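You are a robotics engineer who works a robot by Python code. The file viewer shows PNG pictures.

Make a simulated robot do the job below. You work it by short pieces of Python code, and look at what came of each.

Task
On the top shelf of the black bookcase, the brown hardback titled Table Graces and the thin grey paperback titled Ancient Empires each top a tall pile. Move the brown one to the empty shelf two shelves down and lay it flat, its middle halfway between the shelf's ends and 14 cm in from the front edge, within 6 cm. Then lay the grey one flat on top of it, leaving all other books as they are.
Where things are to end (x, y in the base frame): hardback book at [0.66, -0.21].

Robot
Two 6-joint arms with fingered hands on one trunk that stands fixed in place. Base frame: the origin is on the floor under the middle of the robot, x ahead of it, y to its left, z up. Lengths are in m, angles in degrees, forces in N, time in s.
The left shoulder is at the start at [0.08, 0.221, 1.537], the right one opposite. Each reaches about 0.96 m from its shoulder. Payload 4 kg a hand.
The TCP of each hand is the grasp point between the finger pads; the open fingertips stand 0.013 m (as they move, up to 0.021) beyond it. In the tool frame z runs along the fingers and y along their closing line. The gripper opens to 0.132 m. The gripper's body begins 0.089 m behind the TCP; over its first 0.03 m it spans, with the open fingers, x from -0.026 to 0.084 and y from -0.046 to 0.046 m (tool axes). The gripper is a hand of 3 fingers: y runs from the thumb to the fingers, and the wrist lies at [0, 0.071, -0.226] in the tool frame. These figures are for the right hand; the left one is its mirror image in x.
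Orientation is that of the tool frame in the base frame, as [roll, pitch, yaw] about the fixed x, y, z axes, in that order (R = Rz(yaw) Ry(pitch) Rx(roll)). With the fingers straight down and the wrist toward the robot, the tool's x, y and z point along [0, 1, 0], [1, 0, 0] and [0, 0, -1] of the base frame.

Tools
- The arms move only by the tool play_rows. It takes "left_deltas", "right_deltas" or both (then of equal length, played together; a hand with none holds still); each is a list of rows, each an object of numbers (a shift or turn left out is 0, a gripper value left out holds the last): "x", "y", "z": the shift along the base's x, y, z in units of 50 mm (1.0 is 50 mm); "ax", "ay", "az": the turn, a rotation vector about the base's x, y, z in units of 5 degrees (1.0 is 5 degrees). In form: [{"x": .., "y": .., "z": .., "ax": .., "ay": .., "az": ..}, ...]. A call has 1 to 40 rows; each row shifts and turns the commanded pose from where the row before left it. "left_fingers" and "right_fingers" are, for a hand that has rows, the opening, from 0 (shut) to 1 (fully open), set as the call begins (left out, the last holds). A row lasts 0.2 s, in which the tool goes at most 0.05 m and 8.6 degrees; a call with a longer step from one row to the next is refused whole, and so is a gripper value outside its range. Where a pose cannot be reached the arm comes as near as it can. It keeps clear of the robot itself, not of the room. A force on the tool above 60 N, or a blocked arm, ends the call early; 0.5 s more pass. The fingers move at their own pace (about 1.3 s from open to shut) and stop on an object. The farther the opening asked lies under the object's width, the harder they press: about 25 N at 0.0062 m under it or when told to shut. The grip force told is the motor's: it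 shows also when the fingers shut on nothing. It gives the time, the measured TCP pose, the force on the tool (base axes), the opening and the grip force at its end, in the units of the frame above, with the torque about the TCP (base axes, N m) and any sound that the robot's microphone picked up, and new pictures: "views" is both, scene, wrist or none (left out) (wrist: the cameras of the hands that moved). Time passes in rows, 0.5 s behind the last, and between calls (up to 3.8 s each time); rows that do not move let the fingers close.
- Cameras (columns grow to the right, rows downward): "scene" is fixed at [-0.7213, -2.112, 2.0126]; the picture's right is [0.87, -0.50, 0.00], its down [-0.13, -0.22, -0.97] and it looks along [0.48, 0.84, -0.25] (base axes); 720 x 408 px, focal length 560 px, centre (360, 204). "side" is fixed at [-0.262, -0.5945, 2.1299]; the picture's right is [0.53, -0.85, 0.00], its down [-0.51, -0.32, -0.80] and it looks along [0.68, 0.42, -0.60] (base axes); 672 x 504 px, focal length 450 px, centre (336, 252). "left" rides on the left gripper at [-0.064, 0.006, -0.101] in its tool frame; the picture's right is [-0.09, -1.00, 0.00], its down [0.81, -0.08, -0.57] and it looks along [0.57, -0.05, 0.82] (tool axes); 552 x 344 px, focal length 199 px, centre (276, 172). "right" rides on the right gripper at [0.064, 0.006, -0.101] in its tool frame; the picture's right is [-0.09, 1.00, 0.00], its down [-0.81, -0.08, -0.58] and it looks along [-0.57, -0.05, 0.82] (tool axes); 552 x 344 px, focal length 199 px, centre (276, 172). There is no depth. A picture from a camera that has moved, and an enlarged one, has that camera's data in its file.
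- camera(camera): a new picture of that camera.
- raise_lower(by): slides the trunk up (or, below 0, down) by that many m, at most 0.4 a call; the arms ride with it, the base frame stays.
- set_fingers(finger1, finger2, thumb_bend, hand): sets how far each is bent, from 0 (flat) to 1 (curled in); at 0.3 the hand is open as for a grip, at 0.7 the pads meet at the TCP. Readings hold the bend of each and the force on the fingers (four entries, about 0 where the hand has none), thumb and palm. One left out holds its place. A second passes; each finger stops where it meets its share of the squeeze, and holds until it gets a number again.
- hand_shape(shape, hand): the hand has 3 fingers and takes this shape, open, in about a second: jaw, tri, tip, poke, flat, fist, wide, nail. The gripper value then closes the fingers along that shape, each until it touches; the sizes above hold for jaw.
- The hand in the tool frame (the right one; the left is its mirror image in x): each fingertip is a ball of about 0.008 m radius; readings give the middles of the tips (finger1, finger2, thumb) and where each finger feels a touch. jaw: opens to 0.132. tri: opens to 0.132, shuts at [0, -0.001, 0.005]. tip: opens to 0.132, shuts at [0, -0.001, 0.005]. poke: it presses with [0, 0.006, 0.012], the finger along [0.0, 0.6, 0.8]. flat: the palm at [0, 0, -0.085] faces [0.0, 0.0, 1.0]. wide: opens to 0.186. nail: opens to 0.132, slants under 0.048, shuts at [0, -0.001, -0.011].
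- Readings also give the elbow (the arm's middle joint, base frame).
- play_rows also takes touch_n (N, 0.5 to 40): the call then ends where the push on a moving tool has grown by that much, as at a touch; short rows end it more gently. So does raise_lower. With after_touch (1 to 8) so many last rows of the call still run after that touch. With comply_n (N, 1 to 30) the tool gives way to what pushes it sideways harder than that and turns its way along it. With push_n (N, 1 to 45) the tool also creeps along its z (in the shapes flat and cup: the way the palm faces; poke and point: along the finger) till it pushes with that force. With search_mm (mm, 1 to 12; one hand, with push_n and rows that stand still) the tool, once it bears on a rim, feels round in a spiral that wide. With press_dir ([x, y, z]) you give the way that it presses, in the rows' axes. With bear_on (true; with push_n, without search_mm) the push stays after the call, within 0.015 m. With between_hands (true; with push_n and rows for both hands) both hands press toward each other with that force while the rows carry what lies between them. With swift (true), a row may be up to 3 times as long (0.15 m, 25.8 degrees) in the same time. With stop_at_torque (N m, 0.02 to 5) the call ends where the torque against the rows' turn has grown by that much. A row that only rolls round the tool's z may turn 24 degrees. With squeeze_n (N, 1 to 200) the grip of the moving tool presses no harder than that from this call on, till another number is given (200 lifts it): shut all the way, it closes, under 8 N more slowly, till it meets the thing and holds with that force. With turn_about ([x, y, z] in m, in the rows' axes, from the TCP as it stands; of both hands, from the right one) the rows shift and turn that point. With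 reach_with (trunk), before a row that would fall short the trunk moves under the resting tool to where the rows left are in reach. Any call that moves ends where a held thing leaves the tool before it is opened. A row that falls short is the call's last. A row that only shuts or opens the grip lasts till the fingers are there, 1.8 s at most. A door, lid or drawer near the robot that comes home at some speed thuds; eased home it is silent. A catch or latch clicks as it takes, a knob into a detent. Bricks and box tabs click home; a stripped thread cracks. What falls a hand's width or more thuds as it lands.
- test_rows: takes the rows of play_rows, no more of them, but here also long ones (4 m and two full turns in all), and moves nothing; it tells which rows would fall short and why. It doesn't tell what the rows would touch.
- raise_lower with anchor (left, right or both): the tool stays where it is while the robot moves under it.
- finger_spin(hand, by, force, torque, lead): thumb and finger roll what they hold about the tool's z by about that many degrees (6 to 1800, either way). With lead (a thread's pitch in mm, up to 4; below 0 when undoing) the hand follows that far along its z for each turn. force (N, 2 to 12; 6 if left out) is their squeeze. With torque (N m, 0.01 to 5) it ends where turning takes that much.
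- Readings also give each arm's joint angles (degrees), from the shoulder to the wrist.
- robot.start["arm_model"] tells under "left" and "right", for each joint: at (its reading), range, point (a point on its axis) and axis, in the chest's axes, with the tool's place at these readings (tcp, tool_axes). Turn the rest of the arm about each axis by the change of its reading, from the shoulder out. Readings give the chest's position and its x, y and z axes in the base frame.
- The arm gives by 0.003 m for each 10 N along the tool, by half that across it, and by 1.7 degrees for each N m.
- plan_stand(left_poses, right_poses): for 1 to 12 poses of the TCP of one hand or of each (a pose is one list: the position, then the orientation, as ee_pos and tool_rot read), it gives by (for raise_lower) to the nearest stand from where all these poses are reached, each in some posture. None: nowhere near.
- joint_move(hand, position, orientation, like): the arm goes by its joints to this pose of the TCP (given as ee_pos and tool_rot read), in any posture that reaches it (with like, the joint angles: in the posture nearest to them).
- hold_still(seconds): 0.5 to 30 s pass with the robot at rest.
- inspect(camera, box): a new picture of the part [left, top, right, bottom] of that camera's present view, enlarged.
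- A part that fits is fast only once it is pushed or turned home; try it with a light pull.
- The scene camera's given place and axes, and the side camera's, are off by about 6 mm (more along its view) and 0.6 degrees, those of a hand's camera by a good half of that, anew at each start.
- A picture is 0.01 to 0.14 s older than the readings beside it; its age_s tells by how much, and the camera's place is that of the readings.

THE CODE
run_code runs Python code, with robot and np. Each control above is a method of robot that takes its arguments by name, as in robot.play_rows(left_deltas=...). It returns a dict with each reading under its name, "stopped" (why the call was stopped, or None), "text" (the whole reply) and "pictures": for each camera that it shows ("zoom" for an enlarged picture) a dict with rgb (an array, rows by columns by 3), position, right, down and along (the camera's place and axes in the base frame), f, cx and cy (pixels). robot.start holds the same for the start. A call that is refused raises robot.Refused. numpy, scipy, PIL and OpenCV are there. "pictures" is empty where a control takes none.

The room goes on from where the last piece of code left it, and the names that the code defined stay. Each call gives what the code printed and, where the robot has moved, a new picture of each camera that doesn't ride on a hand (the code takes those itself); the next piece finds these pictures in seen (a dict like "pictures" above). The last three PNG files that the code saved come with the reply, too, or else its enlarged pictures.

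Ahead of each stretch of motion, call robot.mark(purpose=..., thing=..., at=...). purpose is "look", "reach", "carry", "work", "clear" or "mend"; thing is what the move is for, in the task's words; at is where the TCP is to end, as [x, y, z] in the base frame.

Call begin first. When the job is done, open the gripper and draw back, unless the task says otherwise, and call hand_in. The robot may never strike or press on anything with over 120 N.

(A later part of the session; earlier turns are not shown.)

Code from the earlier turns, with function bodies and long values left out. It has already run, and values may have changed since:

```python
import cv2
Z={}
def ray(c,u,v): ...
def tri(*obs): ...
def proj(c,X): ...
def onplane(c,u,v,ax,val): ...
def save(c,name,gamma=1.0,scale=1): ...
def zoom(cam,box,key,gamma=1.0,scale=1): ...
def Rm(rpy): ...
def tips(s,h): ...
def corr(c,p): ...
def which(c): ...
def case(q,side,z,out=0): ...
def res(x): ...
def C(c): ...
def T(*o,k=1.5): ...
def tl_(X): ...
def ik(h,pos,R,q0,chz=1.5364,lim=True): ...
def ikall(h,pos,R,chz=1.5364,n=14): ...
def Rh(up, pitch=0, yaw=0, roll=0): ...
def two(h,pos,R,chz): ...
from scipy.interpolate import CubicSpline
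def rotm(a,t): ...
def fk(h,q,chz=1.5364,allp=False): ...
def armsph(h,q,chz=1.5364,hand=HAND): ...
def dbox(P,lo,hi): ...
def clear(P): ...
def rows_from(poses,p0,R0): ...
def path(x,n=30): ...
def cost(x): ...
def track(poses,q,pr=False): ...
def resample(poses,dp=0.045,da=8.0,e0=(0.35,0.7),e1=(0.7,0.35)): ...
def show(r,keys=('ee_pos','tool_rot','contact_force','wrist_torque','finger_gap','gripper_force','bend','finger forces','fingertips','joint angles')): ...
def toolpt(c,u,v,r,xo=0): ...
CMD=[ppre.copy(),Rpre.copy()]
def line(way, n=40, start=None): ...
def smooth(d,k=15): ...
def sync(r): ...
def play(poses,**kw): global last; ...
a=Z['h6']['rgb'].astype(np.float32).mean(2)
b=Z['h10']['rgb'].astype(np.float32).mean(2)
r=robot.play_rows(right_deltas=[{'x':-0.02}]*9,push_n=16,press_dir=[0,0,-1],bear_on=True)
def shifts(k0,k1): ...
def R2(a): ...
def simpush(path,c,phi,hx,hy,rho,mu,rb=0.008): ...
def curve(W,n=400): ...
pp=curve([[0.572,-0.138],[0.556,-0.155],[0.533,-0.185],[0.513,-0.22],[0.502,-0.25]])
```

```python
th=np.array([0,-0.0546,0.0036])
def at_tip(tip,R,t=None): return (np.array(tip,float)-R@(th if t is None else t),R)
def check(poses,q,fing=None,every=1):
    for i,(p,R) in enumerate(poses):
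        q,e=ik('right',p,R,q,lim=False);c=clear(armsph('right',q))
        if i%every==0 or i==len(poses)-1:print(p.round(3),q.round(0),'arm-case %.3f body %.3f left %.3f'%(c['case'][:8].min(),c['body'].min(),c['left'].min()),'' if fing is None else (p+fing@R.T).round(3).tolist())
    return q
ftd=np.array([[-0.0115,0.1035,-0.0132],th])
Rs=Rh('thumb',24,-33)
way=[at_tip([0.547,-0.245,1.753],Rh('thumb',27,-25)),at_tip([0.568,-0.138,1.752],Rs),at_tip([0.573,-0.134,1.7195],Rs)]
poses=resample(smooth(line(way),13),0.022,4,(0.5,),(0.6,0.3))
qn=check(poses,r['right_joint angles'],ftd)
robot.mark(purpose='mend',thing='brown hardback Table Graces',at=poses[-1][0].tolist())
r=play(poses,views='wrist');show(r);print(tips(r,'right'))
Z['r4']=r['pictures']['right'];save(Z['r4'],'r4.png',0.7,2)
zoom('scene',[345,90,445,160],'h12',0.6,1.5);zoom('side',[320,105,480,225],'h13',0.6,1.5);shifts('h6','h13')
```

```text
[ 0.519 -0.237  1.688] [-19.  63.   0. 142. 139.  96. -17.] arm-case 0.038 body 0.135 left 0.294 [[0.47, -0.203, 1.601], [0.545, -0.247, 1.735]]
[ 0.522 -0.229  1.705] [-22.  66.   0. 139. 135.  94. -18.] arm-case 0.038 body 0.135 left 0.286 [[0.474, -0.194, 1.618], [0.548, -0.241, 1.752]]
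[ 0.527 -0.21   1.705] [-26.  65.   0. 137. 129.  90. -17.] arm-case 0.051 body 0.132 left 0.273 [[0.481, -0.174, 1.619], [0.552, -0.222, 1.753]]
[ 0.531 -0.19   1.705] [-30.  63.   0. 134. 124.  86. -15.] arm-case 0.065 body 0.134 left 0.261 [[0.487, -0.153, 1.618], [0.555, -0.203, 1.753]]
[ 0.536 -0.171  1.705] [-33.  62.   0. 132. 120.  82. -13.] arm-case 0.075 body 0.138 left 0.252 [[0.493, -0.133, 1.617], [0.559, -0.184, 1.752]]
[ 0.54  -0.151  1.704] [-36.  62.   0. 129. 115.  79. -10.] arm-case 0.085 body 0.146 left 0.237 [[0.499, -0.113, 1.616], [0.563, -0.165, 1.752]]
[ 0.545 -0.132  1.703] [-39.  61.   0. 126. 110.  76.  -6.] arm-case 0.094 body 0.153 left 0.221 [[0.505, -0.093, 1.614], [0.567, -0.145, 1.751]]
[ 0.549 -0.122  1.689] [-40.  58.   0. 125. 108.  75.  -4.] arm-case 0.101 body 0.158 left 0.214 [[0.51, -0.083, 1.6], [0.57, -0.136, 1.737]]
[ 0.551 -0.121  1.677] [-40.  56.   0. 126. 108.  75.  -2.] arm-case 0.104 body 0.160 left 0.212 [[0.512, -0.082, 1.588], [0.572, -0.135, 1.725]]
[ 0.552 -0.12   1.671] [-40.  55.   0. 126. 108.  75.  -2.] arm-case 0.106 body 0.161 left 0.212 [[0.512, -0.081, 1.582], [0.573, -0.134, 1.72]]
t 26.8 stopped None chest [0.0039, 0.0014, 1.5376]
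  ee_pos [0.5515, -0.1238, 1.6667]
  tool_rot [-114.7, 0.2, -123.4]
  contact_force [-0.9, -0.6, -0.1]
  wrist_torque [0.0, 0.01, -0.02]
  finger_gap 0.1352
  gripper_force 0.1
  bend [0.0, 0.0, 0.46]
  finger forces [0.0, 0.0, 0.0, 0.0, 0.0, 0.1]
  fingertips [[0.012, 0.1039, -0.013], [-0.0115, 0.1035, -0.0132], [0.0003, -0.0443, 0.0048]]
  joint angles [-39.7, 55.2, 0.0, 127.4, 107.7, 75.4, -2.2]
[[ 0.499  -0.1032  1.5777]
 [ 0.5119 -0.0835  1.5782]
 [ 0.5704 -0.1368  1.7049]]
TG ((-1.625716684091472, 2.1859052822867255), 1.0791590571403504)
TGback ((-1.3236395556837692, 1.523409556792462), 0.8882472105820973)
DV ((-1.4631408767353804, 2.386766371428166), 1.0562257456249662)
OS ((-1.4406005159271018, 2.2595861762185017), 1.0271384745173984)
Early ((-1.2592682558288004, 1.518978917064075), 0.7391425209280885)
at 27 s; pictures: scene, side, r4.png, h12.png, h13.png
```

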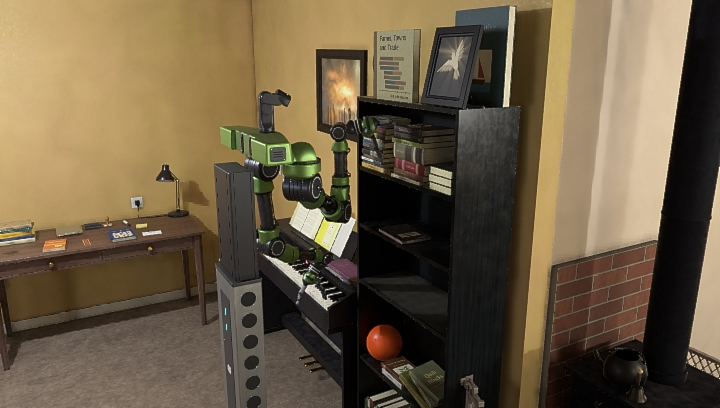

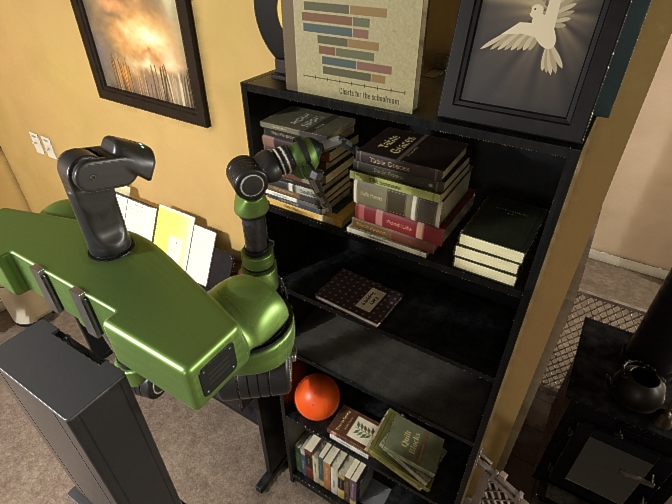

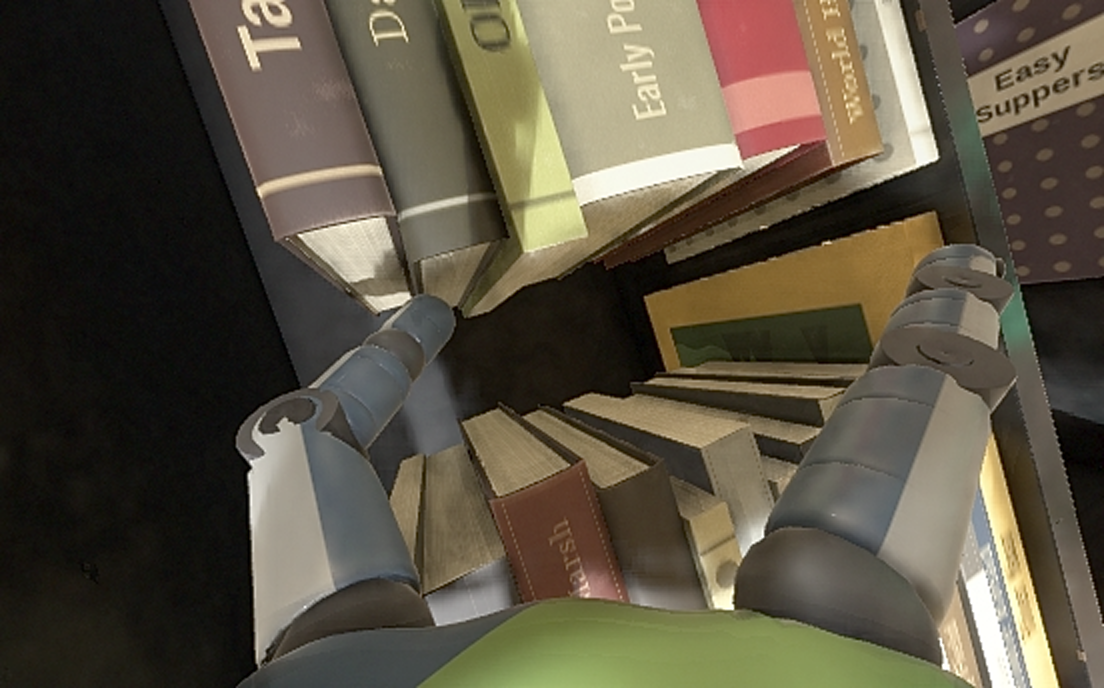

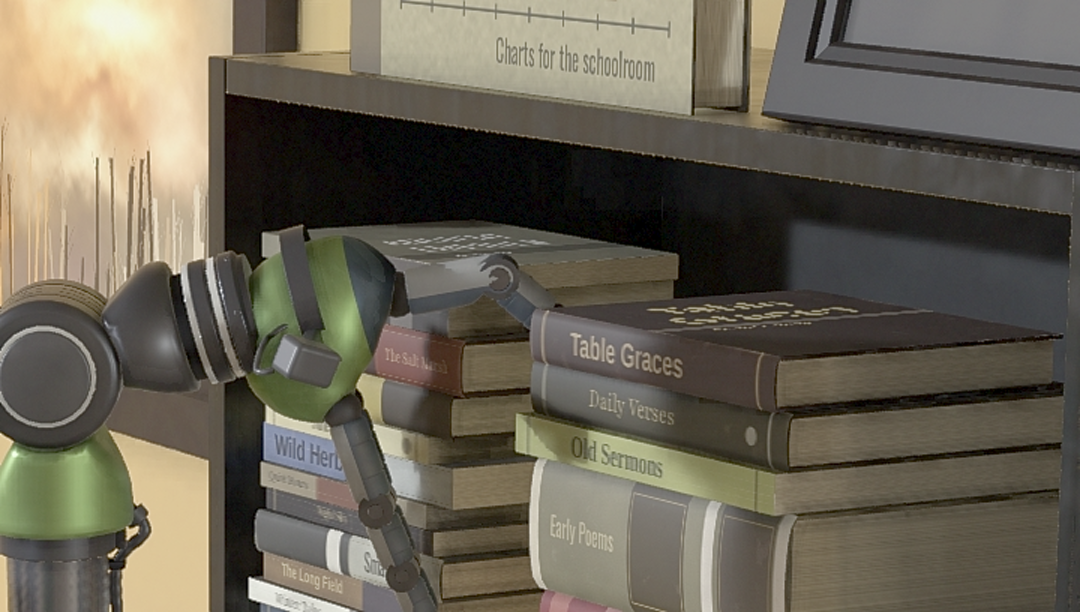

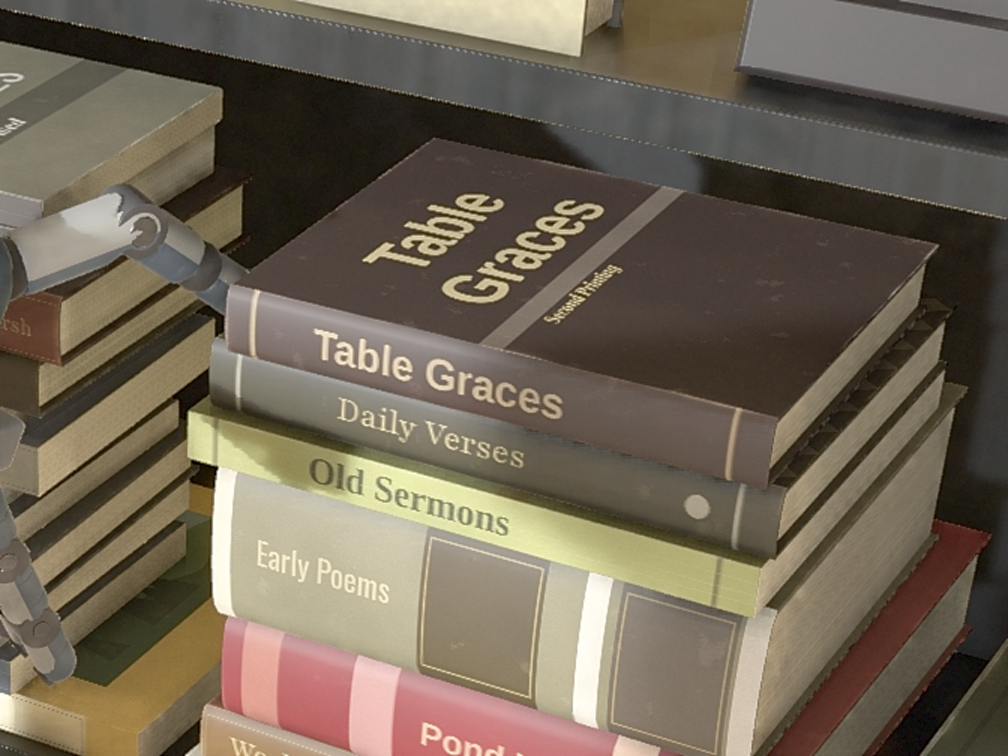

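```python
sync(r);th=np.array(r['right_fingertips'][2]);ftd[1]=th
pp=curve([[0.572,-0.140],[0.556,-0.156],[0.533,-0.185],[0.512,-0.22],[0.501,-0.245]],120)
d=line([at_tip([0.573,-0.138,1.7195],Rs)],10)+[at_tip([x_,y_,1.7195],Rh('thumb',24-6*t,-33-12*t)) for (x_,y_),t in zip(pp,np.linspace(0,1,len(pp)))]
poses=resample(d,0.009,3,(0.7,),(0.7,0.4))
qn=check(poses,r['right_joint angles'],ftd,2)
robot.mark(purpose='work',thing='brown hardback Table Graces',at=poses[-1][0].tolist())
r=play(poses,views='wrist');show(r);print(tips(r,'right'))
Z['r5']=r['pictures']['right'];save(Z['r5'],'r5.png',0.7,2)
zoom('scene',[345,90,465,170],'h14',0.6,1.5);zoom('side',[320,105,500,240],'h15',0.6,1.5);
```

```text
[ 0.553 -0.125  1.673] [-39.  56.   0. 126. 108.  75.  -2.] arm-case 0.102 body 0.162 left 0.216 [[0.513, -0.085, 1.584], [0.571, -0.137, 1.711]]
[ 0.548 -0.133  1.681] [-39.  57.   0. 127. 109.  75.  -4.] arm-case 0.100 body 0.159 left 0.219 [[0.51, -0.093, 1.591], [0.567, -0.145, 1.72]]
[ 0.536 -0.146  1.681] [-39.  56.   0. 129. 107.  74.  -5.] arm-case 0.102 body 0.151 left 0.219 [[0.5, -0.106, 1.59], [0.554, -0.159, 1.72]]
[ 0.525 -0.16   1.68 ] [-38.  55.   0. 131. 106.  74.  -6.] arm-case 0.104 body 0.144 left 0.220 [[0.492, -0.12, 1.589], [0.542, -0.173, 1.72]]
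[ 0.515 -0.175  1.68 ] [-38.  55.   0. 133. 106.  73.  -8.] arm-case 0.104 body 0.138 left 0.224 [[0.484, -0.135, 1.588], [0.531, -0.188, 1.72]]
[ 0.506 -0.19   1.68 ] [-37.  54.   0. 135. 106.  72.  -9.] arm-case 0.103 body 0.133 left 0.229 [[0.477, -0.15, 1.587], [0.521, -0.203, 1.72]]
[ 0.498 -0.206  1.679] [-35.  53.   0. 137. 106.  72. -11.] arm-case 0.101 body 0.130 left 0.235 [[0.472, -0.166, 1.586], [0.512, -0.219, 1.72]]
[ 0.492 -0.223  1.679] [-34.  53.   0. 138. 106.  71. -12.] arm-case 0.098 body 0.129 left 0.244 [[0.467, -0.183, 1.585], [0.505, -0.236, 1.72]]
[ 0.488 -0.232  1.679] [-33.  53.   0. 139. 106.  71. -12.] arm-case 0.096 body 0.129 left 0.249 [[0.465, -0.192, 1.584], [0.501, -0.245, 1.72]]
t 30.5 stopped None chest [0.0037, 0.0016, 1.5376]
  ee_pos [0.4864, -0.231, 1.6778]
  tool_rot [-107.7, -0.2, -134.5]
  contact_force [-0.5, 1.7, 0.2]
  wrist_torque [-0.05, -0.03, 0.0]
  finger_gap 0.1346
  gripper_force 0.4
  bend [0.0, 0.0, 0.47]
  finger forces [0.1, 0.0, 0.1, 0.1, 1.4, 0.0]
  fingertips [[0.012, 0.1039, -0.013], [-0.0115, 0.1035, -0.0132], [0.0006, -0.0445, 0.0047]]
  joint angles [-33.3, 52.6, 0.0, 140.4, 107.0, 71.0, -13.6]
[[ 0.4464 -0.209   1.5828]
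 [ 0.4628 -0.1922  1.5832]
 [ 0.4989 -0.2439  1.7188]]
at 30 s; pictures: scene, side, r5.png, h14.png, h15.png
```

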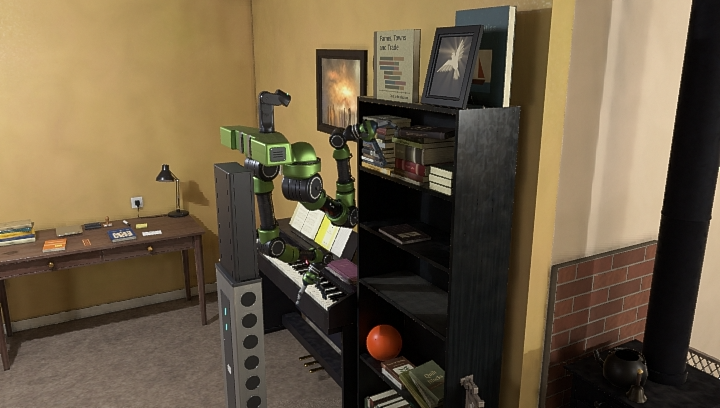

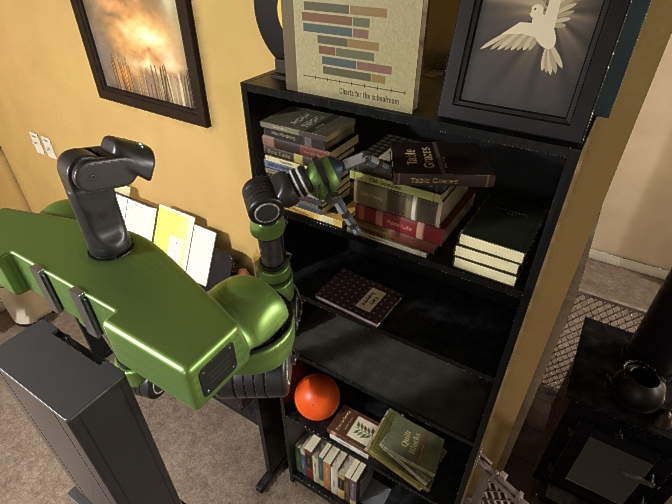

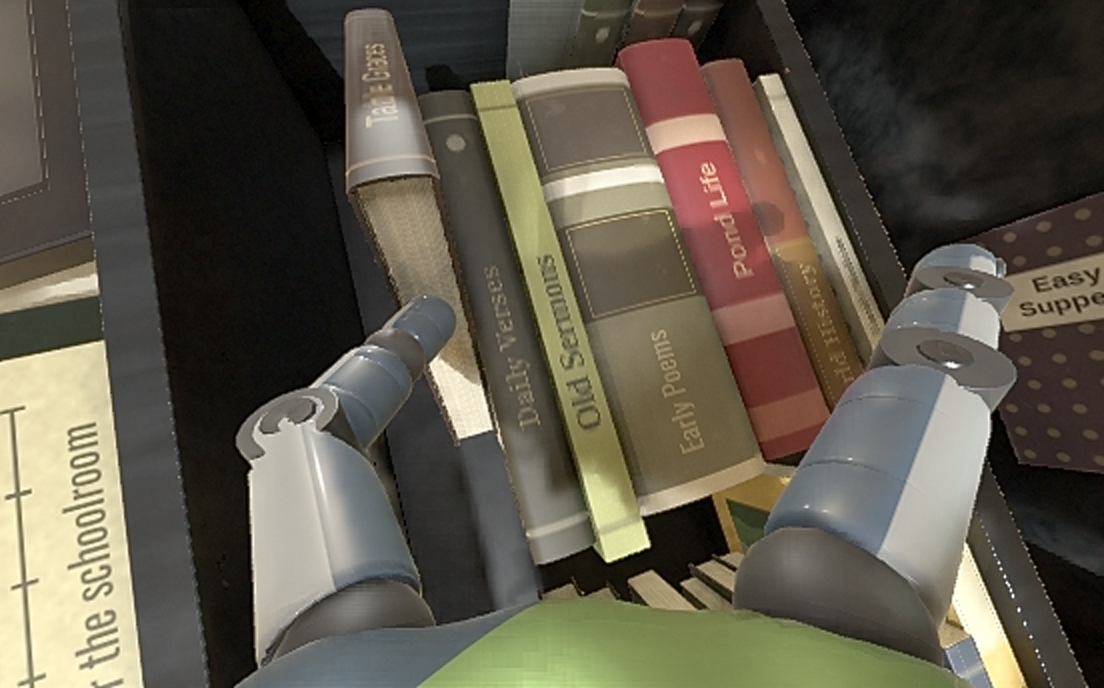

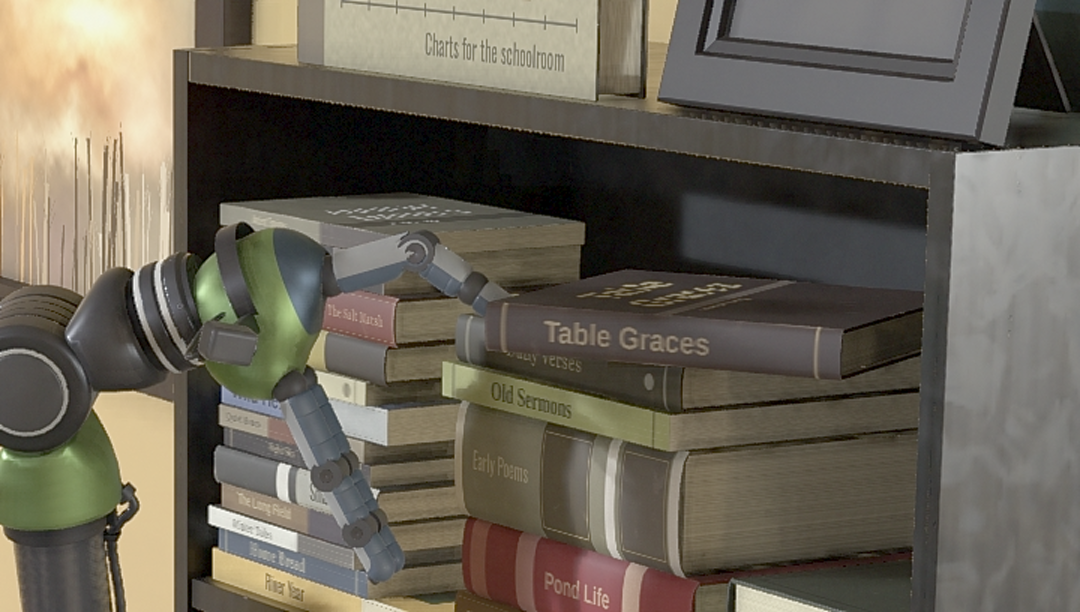

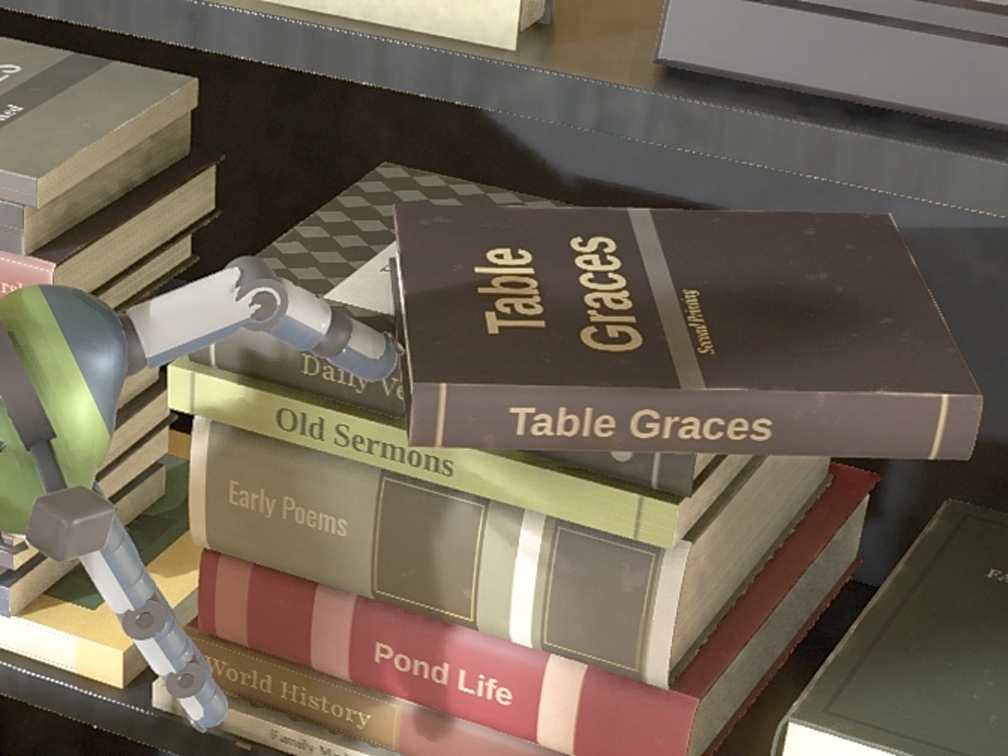

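```python
def rect(cam,pts,z,k=1.5):
    P_=np.array([onplane(C(cam),u/k,v/k,2,z)[:2] for u,v in pts]);return P_
A=rect(Z['h15'],[(410,383),(981,395),(890,213),(394,205)],1.7303);print(A,A.mean(0),np.degrees(np.arctan2(*(A[0]-A[1])[::-1]))-90)
print(T((Z['h15'],410,383),(Z['h14'],488,303)),T((Z['h15'],981,395),(Z['h14'],841,329)))
r5=Z['r5']
print('hand cam: corner top',tri((r5,348/2,193/2),(C(Z['h14']),488/1.5,303/1.5)),'bottom',tri((r5,438/2,178/2),(C(Z['h14']),488/1.5,350/1.5)))
print('OS left top',tri((r5,594/2,545/2),(C(Z['h14']),443/1.5,362/1.5)),'right top',tri((r5,470/2,85/2),(C(Z['h14']),671/1.5,414/1.5)))
print(T((Z['h15'],167,358),(Z['h14'],443,362)),T((Z['h15'],678,503),(Z['h14'],671,414)),T((Z['h15'],697,455),(Z['h14'],684,368)))
for t in tips(r,'right'):print(t,proj(C(Z['h14']),t)*1.5,proj(C(Z['h15']),t)*1.5,proj(r5,t)*2)
```

```text
[[ 0.4743 -0.2681]
 [ 0.5692 -0.4399]
 [ 0.7062 -0.365 ]
 [ 0.6109 -0.1947]] [ 0.5902 -0.3169] 28.915667706078068
(array([ 0.4757, -0.2675,  1.7297]), [0.0001, 0.0001]) (array([ 0.568 , -0.4401,  1.7309]), [0.0, 0.0])
hand cam: corner top (array([ 0.4723, -0.274 ,  1.7273]), [0.0035, 0.0035]) bottom (array([ 0.472 , -0.274 ,  1.7036]), [0.0032, 0.0032])
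OS left top (array([ 0.5198, -0.1563,  1.6807]), [0.0018, 0.0018]) right top (array([ 0.5287, -0.355 ,  1.6775]), [0.0032, 0.0032])
(array([ 0.5337, -0.1358,  1.6798]), [0.001, 0.001]) (array([ 0.5317, -0.3516,  1.68  ]), [0.0001, 0.0001]) (array([ 0.5343, -0.3558,  1.7016]), [0.0023, 0.0023])
[ 0.4464 -0.209   1.5828] [375.7977 573.1675] [211.0634 721.3652] [973.3409 275.4122]
[ 0.4628 -0.1922  1.5832] [385.6591 564.3578] [194.4177 687.819 ] [928.8731 353.2646]
[ 0.4989 -0.2439  1.7188] [500.4308 316.5576] [377.2139 369.4499] [413.024  324.1603]
at 30 s; pictures: none, as the robot has not moved
```

```python
sync(r)
Rc=Rh('thumb',0,-45);pc=np.array([0.498,-0.272,1.717])
way=[([0.478,-0.226,1.690],Rh('thumb',12,-45)),([0.476,-0.236,1.715],Rh('thumb',2,-45)),(pc,Rc)]
poses=resample(smooth(line(way),13),0.012,4,(0.6,),(0.7,0.4))
qn=check(poses,r['right_joint angles'],np.array([[-0.012,0.038,0.013],[0,-0.038,0.005]]))
robot.mark(purpose='reach',thing='brown hardback Table Graces',at=pc.tolist())
r=play(poses,right_fingers=0.45,views='wrist');show(r);print(tips(r,'right'),r['right_shape'])
Z['r6']=r['pictures']['right'];save(Z['r6'],'r6.png',0.7,2)
zoom('scene',[345,90,465,170],'h14',0.6,1.5);zoom('side',[320,105,500,240],'h15',0.6,1.5);
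```

```text
[ 0.483 -0.229  1.683] [-34.  51.   0. 140. 106.  68. -12.] arm-case 0.103 body 0.123 left 0.243 [[0.493, -0.222, 1.643], [0.494, -0.239, 1.718]]
[ 0.478 -0.227  1.691] [-35.  50.   0. 141. 106.  64. -12.] arm-case 0.109 body 0.121 left 0.239 [[0.49, -0.222, 1.651], [0.487, -0.236, 1.727]]
[ 0.477 -0.23   1.7  ] [-34.  49.   0. 142. 107.  61. -12.] arm-case 0.110 body 0.123 left 0.243 [[0.491, -0.227, 1.661], [0.484, -0.237, 1.737]]
[ 0.476 -0.234  1.71 ] [-33.  48.   0. 143. 109.  57. -12.] arm-case 0.109 body 0.126 left 0.249 [[0.492, -0.233, 1.671], [0.482, -0.239, 1.747]]
[ 0.48  -0.242  1.715] [-30.  47.   0. 143. 112.  55. -12.] arm-case 0.105 body 0.133 left 0.260 [[0.496, -0.242, 1.677], [0.484, -0.246, 1.753]]
[ 0.486 -0.252  1.716] [-28.  47.   0. 143. 114.  55. -11.] arm-case 0.099 body 0.142 left 0.272 [[0.503, -0.252, 1.678], [0.49, -0.256, 1.754]]
[ 0.491 -0.261  1.716] [-25.  46.   0. 143. 116.  54. -11.] arm-case 0.093 body 0.150 left 0.284 [[0.509, -0.262, 1.678], [0.495, -0.265, 1.754]]
[ 0.496 -0.268  1.717] [-24.  46.   0. 143. 118.  54. -10.] arm-case 0.090 body 0.157 left 0.292 [[0.513, -0.269, 1.679], [0.499, -0.272, 1.755]]
[ 0.498 -0.272  1.717] [-23.  46.   0. 143. 118.  54. -10.] arm-case 0.088 body 0.160 left 0.295 [[0.516, -0.273, 1.679], [0.502, -0.276, 1.755]]
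t 33.4 stopped None chest [0.0038, 0.0009, 1.5376]
  ee_pos [0.4982, -0.2716, 1.718]
  tool_rot [-90.4, 0.3, -135.0]
  contact_force [0.3, -0.3, -0.6]
  wrist_torque [0.01, -0.01, 0.0]
  finger_gap 0.0595
  gripper_force 0.2
  bend [0.52, 0.52, 0.52]
  finger forces [0.1, 0.0, 0.0, 0.0, 0.0, 0.0]
  fingertips [[0.0124, 0.0371, 0.0055], [-0.0118, 0.0373, 0.005], [0.0, -0.0393, 0.004]]
  joint angles [-23.0, 46.6, 0.0, 143.2, 118.4, 54.5, -10.7]
[[ 0.4933 -0.2839  1.6808]
 [ 0.51   -0.2665  1.6807]
 [ 0.5011 -0.2748  1.7573]] jaw
at 33 s; pictures: scene, side, r6.png, h14.png, h15.png
```

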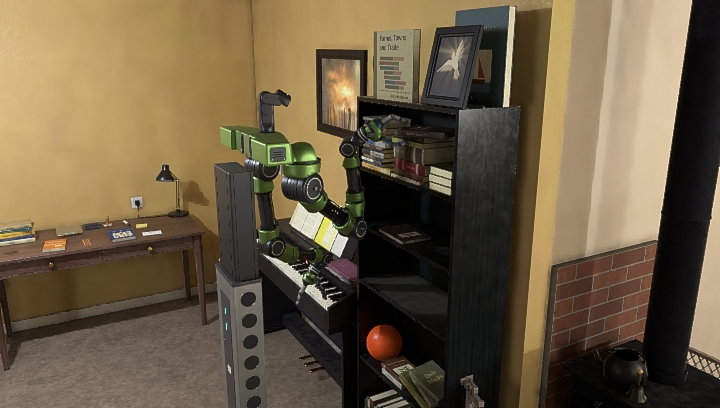

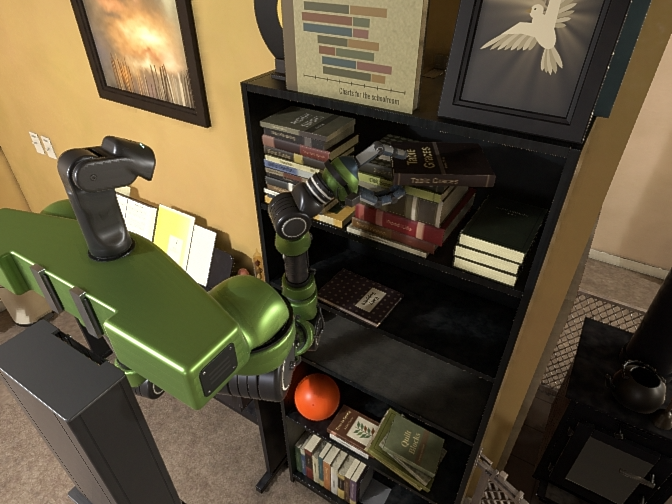

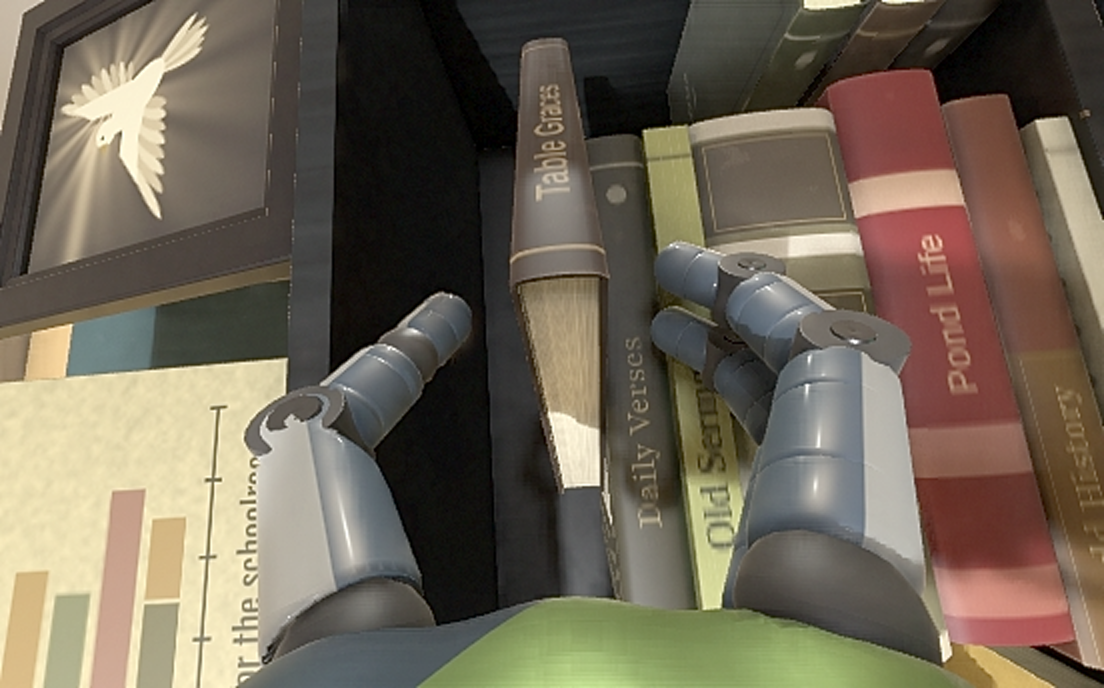

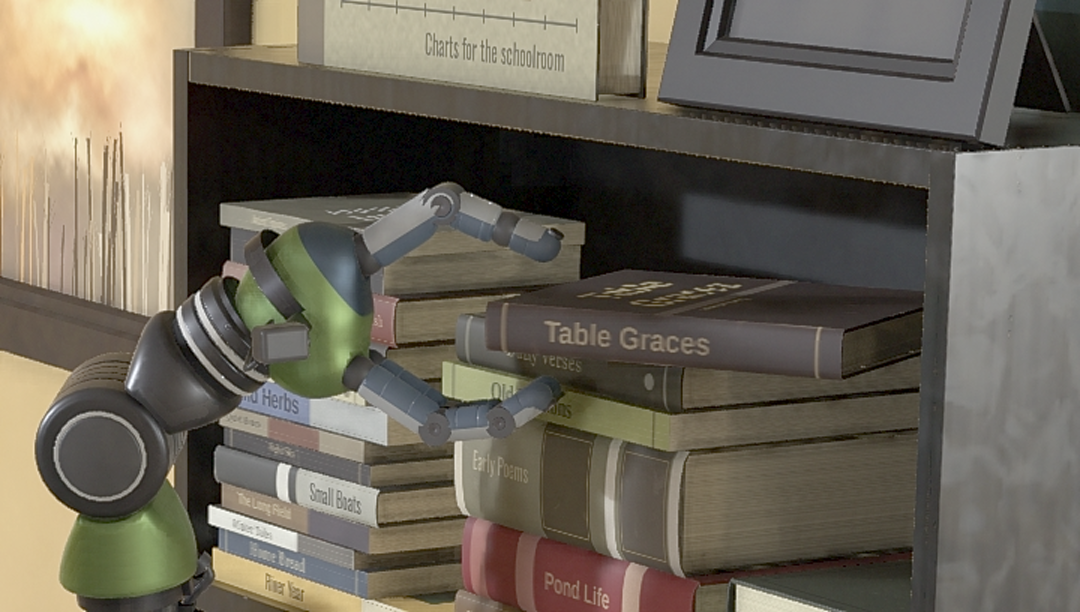

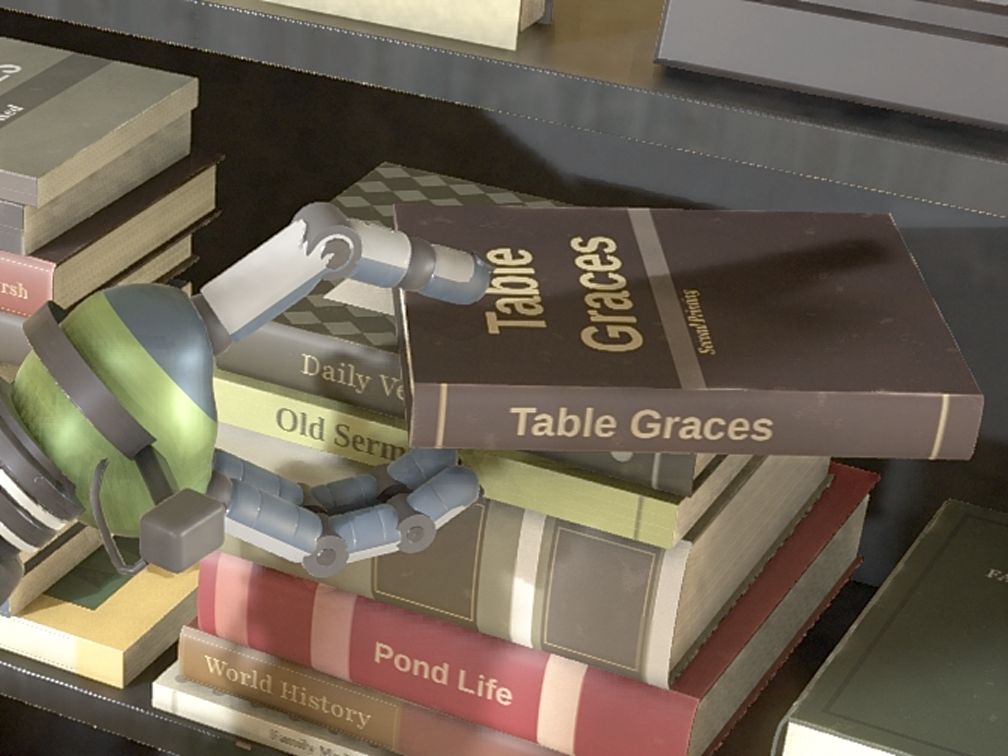

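```python
pc=np.array([0.503,-0.272,1.7165])
robot.mark(purpose='reach',thing='brown hardback Table Graces',at=pc.tolist())
r=play([(pc,Rc)]*5,right_fingers=0.0,squeeze_n=18);show(r);print(tips(r,'right'))
if r['right_finger_gap']>0.015:
    way=[([0.492,-0.251,1.717],Rh('thumb',0,-51)),([0.484,-0.217,1.717],Rh('thumb',0,-60))]
    poses=resample(smooth(line(way),13),0.009,3,(0.5,),(0.7,0.4))
    robot.mark(purpose='work',thing='brown hardback Table Graces',at=poses[-1][0].tolist())
    r=play(poses,views='wrist');show(r);print(tips(r,'right'))
    Z['r7']=r['pictures']['right'];save(Z['r7'],'r7.png',0.7,2)
zoom('scene',[345,90,465,170],'h14',0.6,1.5);zoom('side',[320,105,500,240],'h15',0.6,1.5);
```

```text
t 35.0 stopped None chest [0.0036, 0.0009, 1.5357]
  ee_pos [0.5039, -0.271, 1.7188]
  tool_rot [-90.3, 0.3, -135.1]
  contact_force [0.3, -0.5, 0.2]
  wrist_torque [0.01, 0.02, 0.02]
  finger_gap 0.0211
  gripper_force 6.0
  bend [0.63, 0.63, 0.64]
  finger forces [1.1, 1.2, 0.0, 0.1, 1.4, 0.0]
  fingertips [[0.0125, 0.0196, 0.0057], [-0.013, 0.0199, 0.0058], [0.0003, -0.0199, 0.0043]]
  joint angles [-22.6, 46.5, 0.0, 142.5, 118.3, 54.2, -9.7]
[[ 0.4991 -0.2837  1.6991]
 [ 0.5172 -0.2658  1.6989]
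 [ 0.5067 -0.2744  1.7387]]
t 37.1 stopped None chest [0.004, 0.0009, 1.5357]
  ee_pos [0.4856, -0.2175, 1.719]
  tool_rot [-90.4, 0.3, -150.0]
  contact_force [0.0, 0.0, 0.3]
  wrist_torque [0.06, 0.01, 0.04]
  finger_gap 0.0221
  gripper_force 17.9
  bend [0.64, 0.64, 0.64]
  finger forces [8.4, 9.1, 0.0, 0.0, 15.4, 0.1]
  fingertips [[0.0123, 0.0192, 0.0057], [-0.0127, 0.0197, 0.0047], [-0.0001, -0.0168, 0.0031]]
  joint angles [-34.7, 47.2, 0.0, 130.9, 83.5, 50.5, 3.0]
[[ 0.4778 -0.2284  1.6997]
 [ 0.499  -0.215   1.6993]
 [ 0.4872 -0.2203  1.7358]]
at 37 s; pictures: scene, side, r7.png, h14.png, h15.png
```

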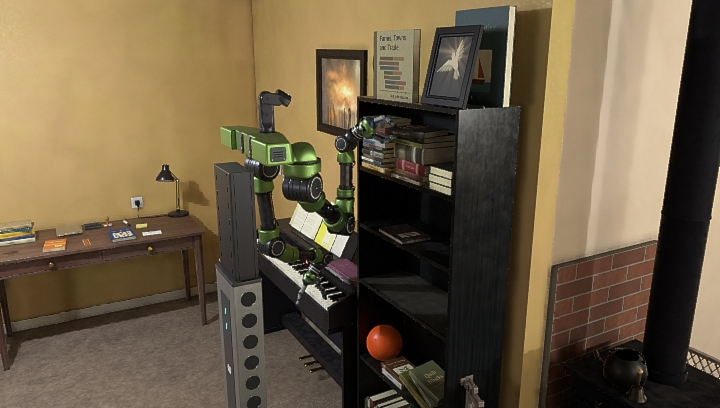

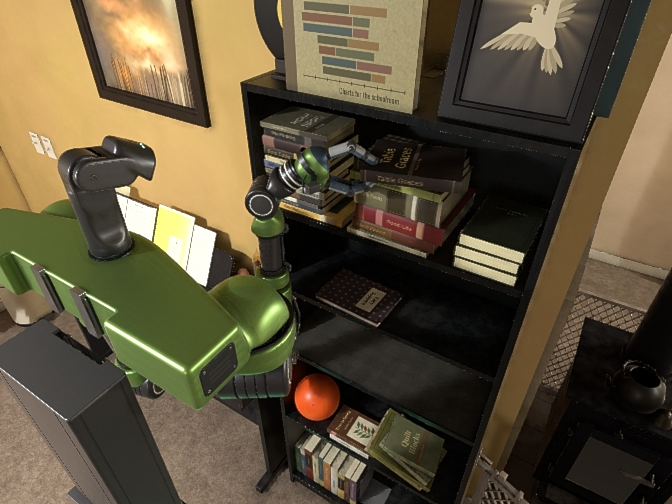

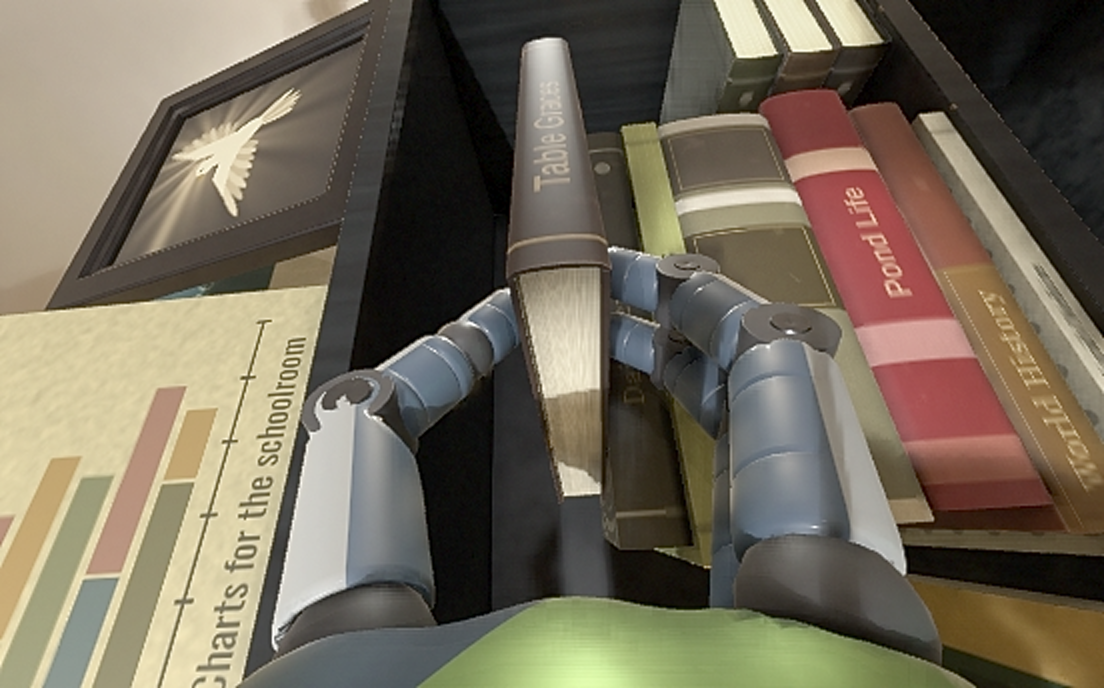

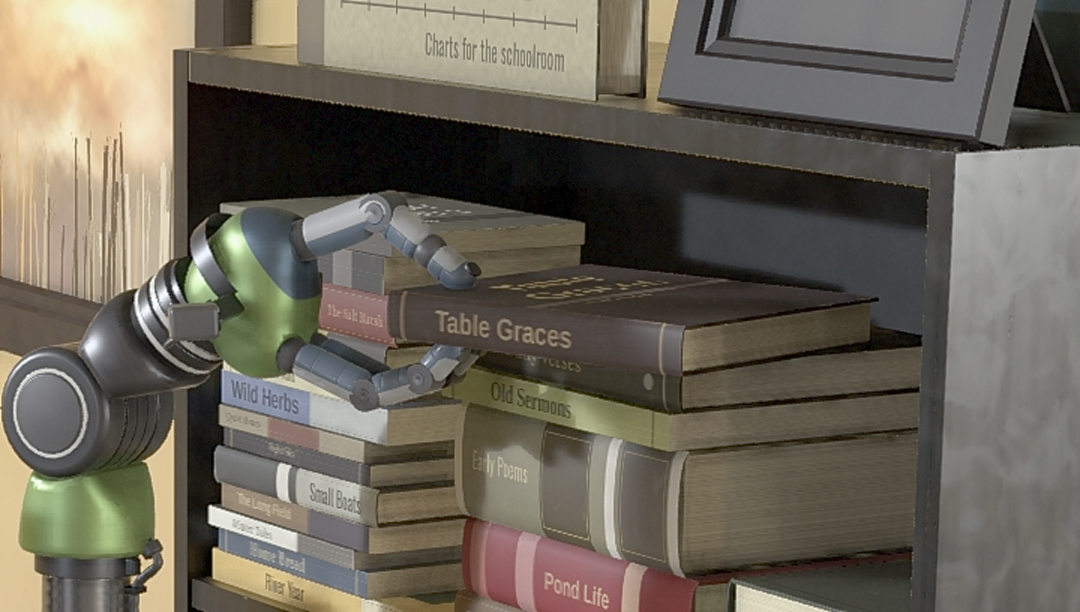

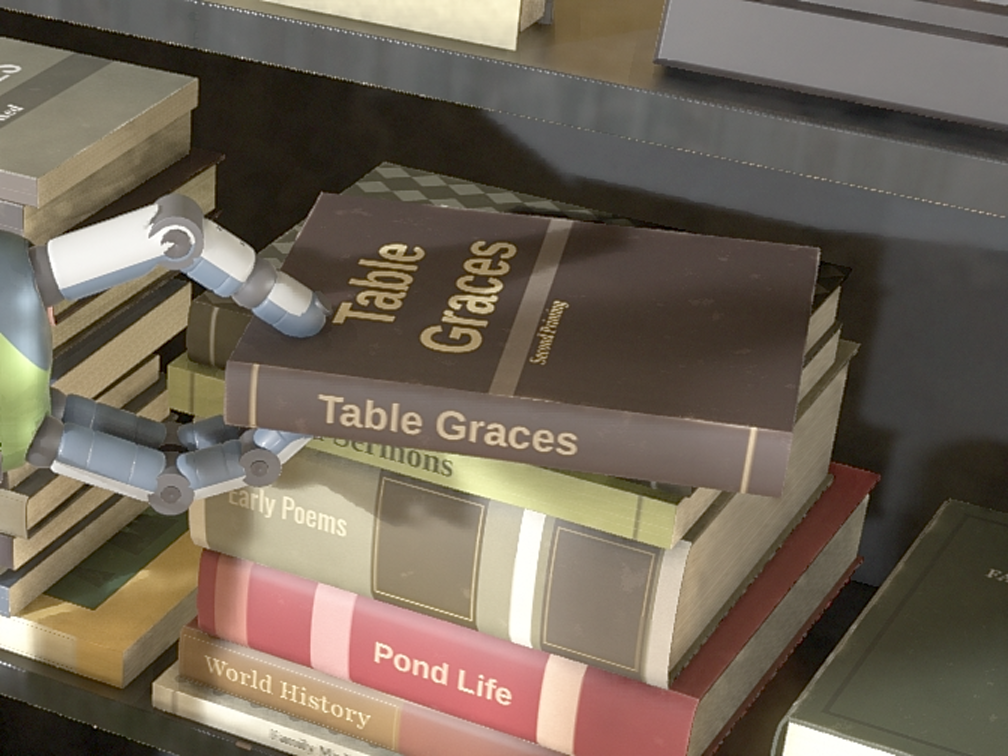

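```python
A=rect(Z['h15'],[(228,362),(792,431),(820,247),(321,193)],1.7303);print(A,A.mean(0),np.degrees(np.arctan2(*(A[0]-A[1])[::-1]))-90)
print(T((Z['h15'],228,362),(Z['h14'],389,290)),T((Z['h15'],792,431),(Z['h14'],685,326)),T((Z['h15'],820,247),(Z['h14'],877,298)))
for pt in [-8,-4,0]:
  for yaw in [-38,-44]: print('top',pt,yaw,two('right',[0.508,-0.25,1.718],Rh('thumb',pt,yaw),1.537))
  for yaw in [-15,-22,-30]: print('low',pt,yaw,two('right',[0.495,-0.21,0.965],Rh('thumb',pt,yaw),1.537))
print(proj(C(Z['h14']),[0.5,-0.2,1.7]))
for n,(u,v,xo) in dict(fb=(291,355,0.012),fpip=(364,393,0.022),fdip=(421,377,0.02),tpip=(376,212,0.01),tpiptop=(385,191,0)).items(): print(n,toolpt(C(Z['h14']),u/1.5,v/1.5,r,xo))
for n,(u,v,xo) in dict(fpip=(790,326,0.022),fdip=(686,265,0.02),tpip=(352,397,0.0107)).items(): print(n,toolpt(Z['r7'],u/2,v/2,r,xo))
```

```text
[[ 0.4554 -0.2062]
 [ 0.5097 -0.3932]
 [ 0.6602 -0.3521]
 [ 0.6065 -0.1644]] [ 0.558 -0.279] 16.191940834534762
(array([ 0.4539, -0.2069,  1.7311]), [0.0, 0.0]) (array([ 0.5088, -0.3934,  1.7308]), [0.0, 0.0]) (array([ 0.6583, -0.3525,  1.7307]), [0.0004, 0.0004])
top -8 -38 (array([-22.,  40.,   0., 145., 124.,  44.,  -5.]), array([ 0.33, -0.12,  1.27]))
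top -8 -44 (array([-24.,  40.,   0., 141., 114.,  43.,  -2.]), array([ 0.33, -0.11,  1.27]))
low -8 -15 (array([-18.,   2.,   0.,  34.,  22., 106., 161.]), array([ 0.13, -0.21,  1.16]))
low -8 -22 (array([-23.,   5.,   0.,  29.,  30., 110., 155.]), array([ 0.15, -0.19,  1.17]))
low -8 -30 None
top -4 -38 (array([-23.,  43.,   0., 144., 125.,  50.,  -8.]), array([ 0.34, -0.11,  1.29]))
top -4 -44 (array([-25.,  43.,   0., 141., 115.,  48.,  -5.]), array([ 0.34, -0.1 ,  1.29]))
low -4 -15 (array([-19.,  -3.,   0.,  45.,  24.,  97., 158.]), array([ 0.1 , -0.22,  1.16]))
low -4 -22 (array([-24.,  -0.,   0.,  42.,  32., 101., 151.]), array([ 0.11, -0.21,  1.16]))
low -4 -30 (array([-29.,   4.,   0.,  36.,  40., 107., 145.]), array([ 0.14, -0.19,  1.17]))
top 0 -38 (array([-24.,  46.,   0., 144., 125.,  55., -11.]), array([ 0.35, -0.1 ,  1.3 ]))
top 0 -44 (array([-26.,  46.,   0., 140., 115.,  52.,  -7.]), array([ 0.35, -0.09,  1.3 ]))
low 0 -15 (array([-20.,  -7.,   0.,  53.,  26.,  90., 156.]), array([ 0.07, -0.22,  1.16]))
low 0 -22 (array([-25.,  -4.,   0.,  50.,  34.,  94., 148.]), array([ 0.09, -0.22,  1.16]))
low 0 -30 (array([-30.,  -0.,   0.,  46.,  42., 100., 141.]), array([ 0.11, -0.2 ,  1.16]))
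[303.9834 228.2012]
fb [ 0.012   0.0283 -0.089 ]
fpip [ 0.022   0.043  -0.0391]
fdip [ 0.02    0.0322 -0.0066]
tpip [ 0.01   -0.0502 -0.04  ]
tpiptop [ 0.     -0.0601 -0.0402]
fpip [ 0.022   0.0464 -0.0412]
fdip [ 0.02    0.037  -0.0079]
tpip [ 0.0107 -0.0407 -0.0392]
at 37 s; pictures: none, as the robot has not moved
```

```python
Rg=Rh('thumb',-5,-42);pg=np.array([0.507,-0.249,1.7165])
poses=[(CMD[0].copy(),CMD[1].copy())]+resample(line([(pg,Rg)]),0.011,5,(0.5,),(0.7,0.4))
robot.mark(purpose='reach',thing='brown hardback Table Graces',at=pg.tolist())
r=play(poses,right_fingers=0.31);show(r);print(tips(r,'right'))
zoom('side',[320,105,500,240],'h15',0.6,1.5)
r=play([(pg,Rg)],right_fingers=0.0,squeeze_n=200);show(r)
if r['right_gripper_force']<20:
    r=robot.hold_still(seconds=0.6);show(r)
zoom('scene',[345,90,465,170],'h14',0.6,1.5);
```

```text
t 40.4 stopped None chest [0.0024, 0.0007, 1.5361]
  ee_pos [0.507, -0.247, 1.7172]
  tool_rot [-85.3, 0.2, -132.4]
  contact_force [-2.2, 0.6, 0.0]
  wrist_torque [0.04, 0.03, 0.02]
  finger_gap 0.0404
  gripper_force 0.1
  bend [0.58, 0.58, 0.58]
  finger forces [0.1, 2.3, 0.1, 0.1, 0.0, 0.0]
  fingertips [[0.0119, 0.0283, 0.0051], [-0.0117, 0.0271, 0.0053], [-0.0002, -0.029, 0.0047]]
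  joint angles [-24.4, 42.5, 0.0, 142.6, 117.4, 47.3, -6.0]
[[ 0.5045 -0.2607  1.6894]
 [ 0.5205 -0.2434  1.6907]
 [ 0.5088 -0.2485  1.7465]]
t 43.0 stopped None chest [0.0029, 0.0017, 1.5383]
  ee_pos [0.5074, -0.2485, 1.7172]
  tool_rot [-85.3, 0.3, -132.5]
  contact_force [0.3, -2.2, 1.6]
  wrist_torque [0.07, 0.01, -0.01]
  finger_gap 0.022
  gripper_force 24.9
  bend [0.63, 0.64, 0.64]
  finger forces [9.3, 7.2, 0.0, 0.0, 18.9, 0.0]
  fingertips [[0.0115, 0.0196, 0.0045], [-0.0123, 0.0183, 0.0044], [0.0, -0.0166, 0.0038]]
  joint angles [-24.4, 42.5, 0.0, 142.6, 117.1, 47.3, -5.9]
at 43 s; pictures: scene, side, h15.png, h14.png
```

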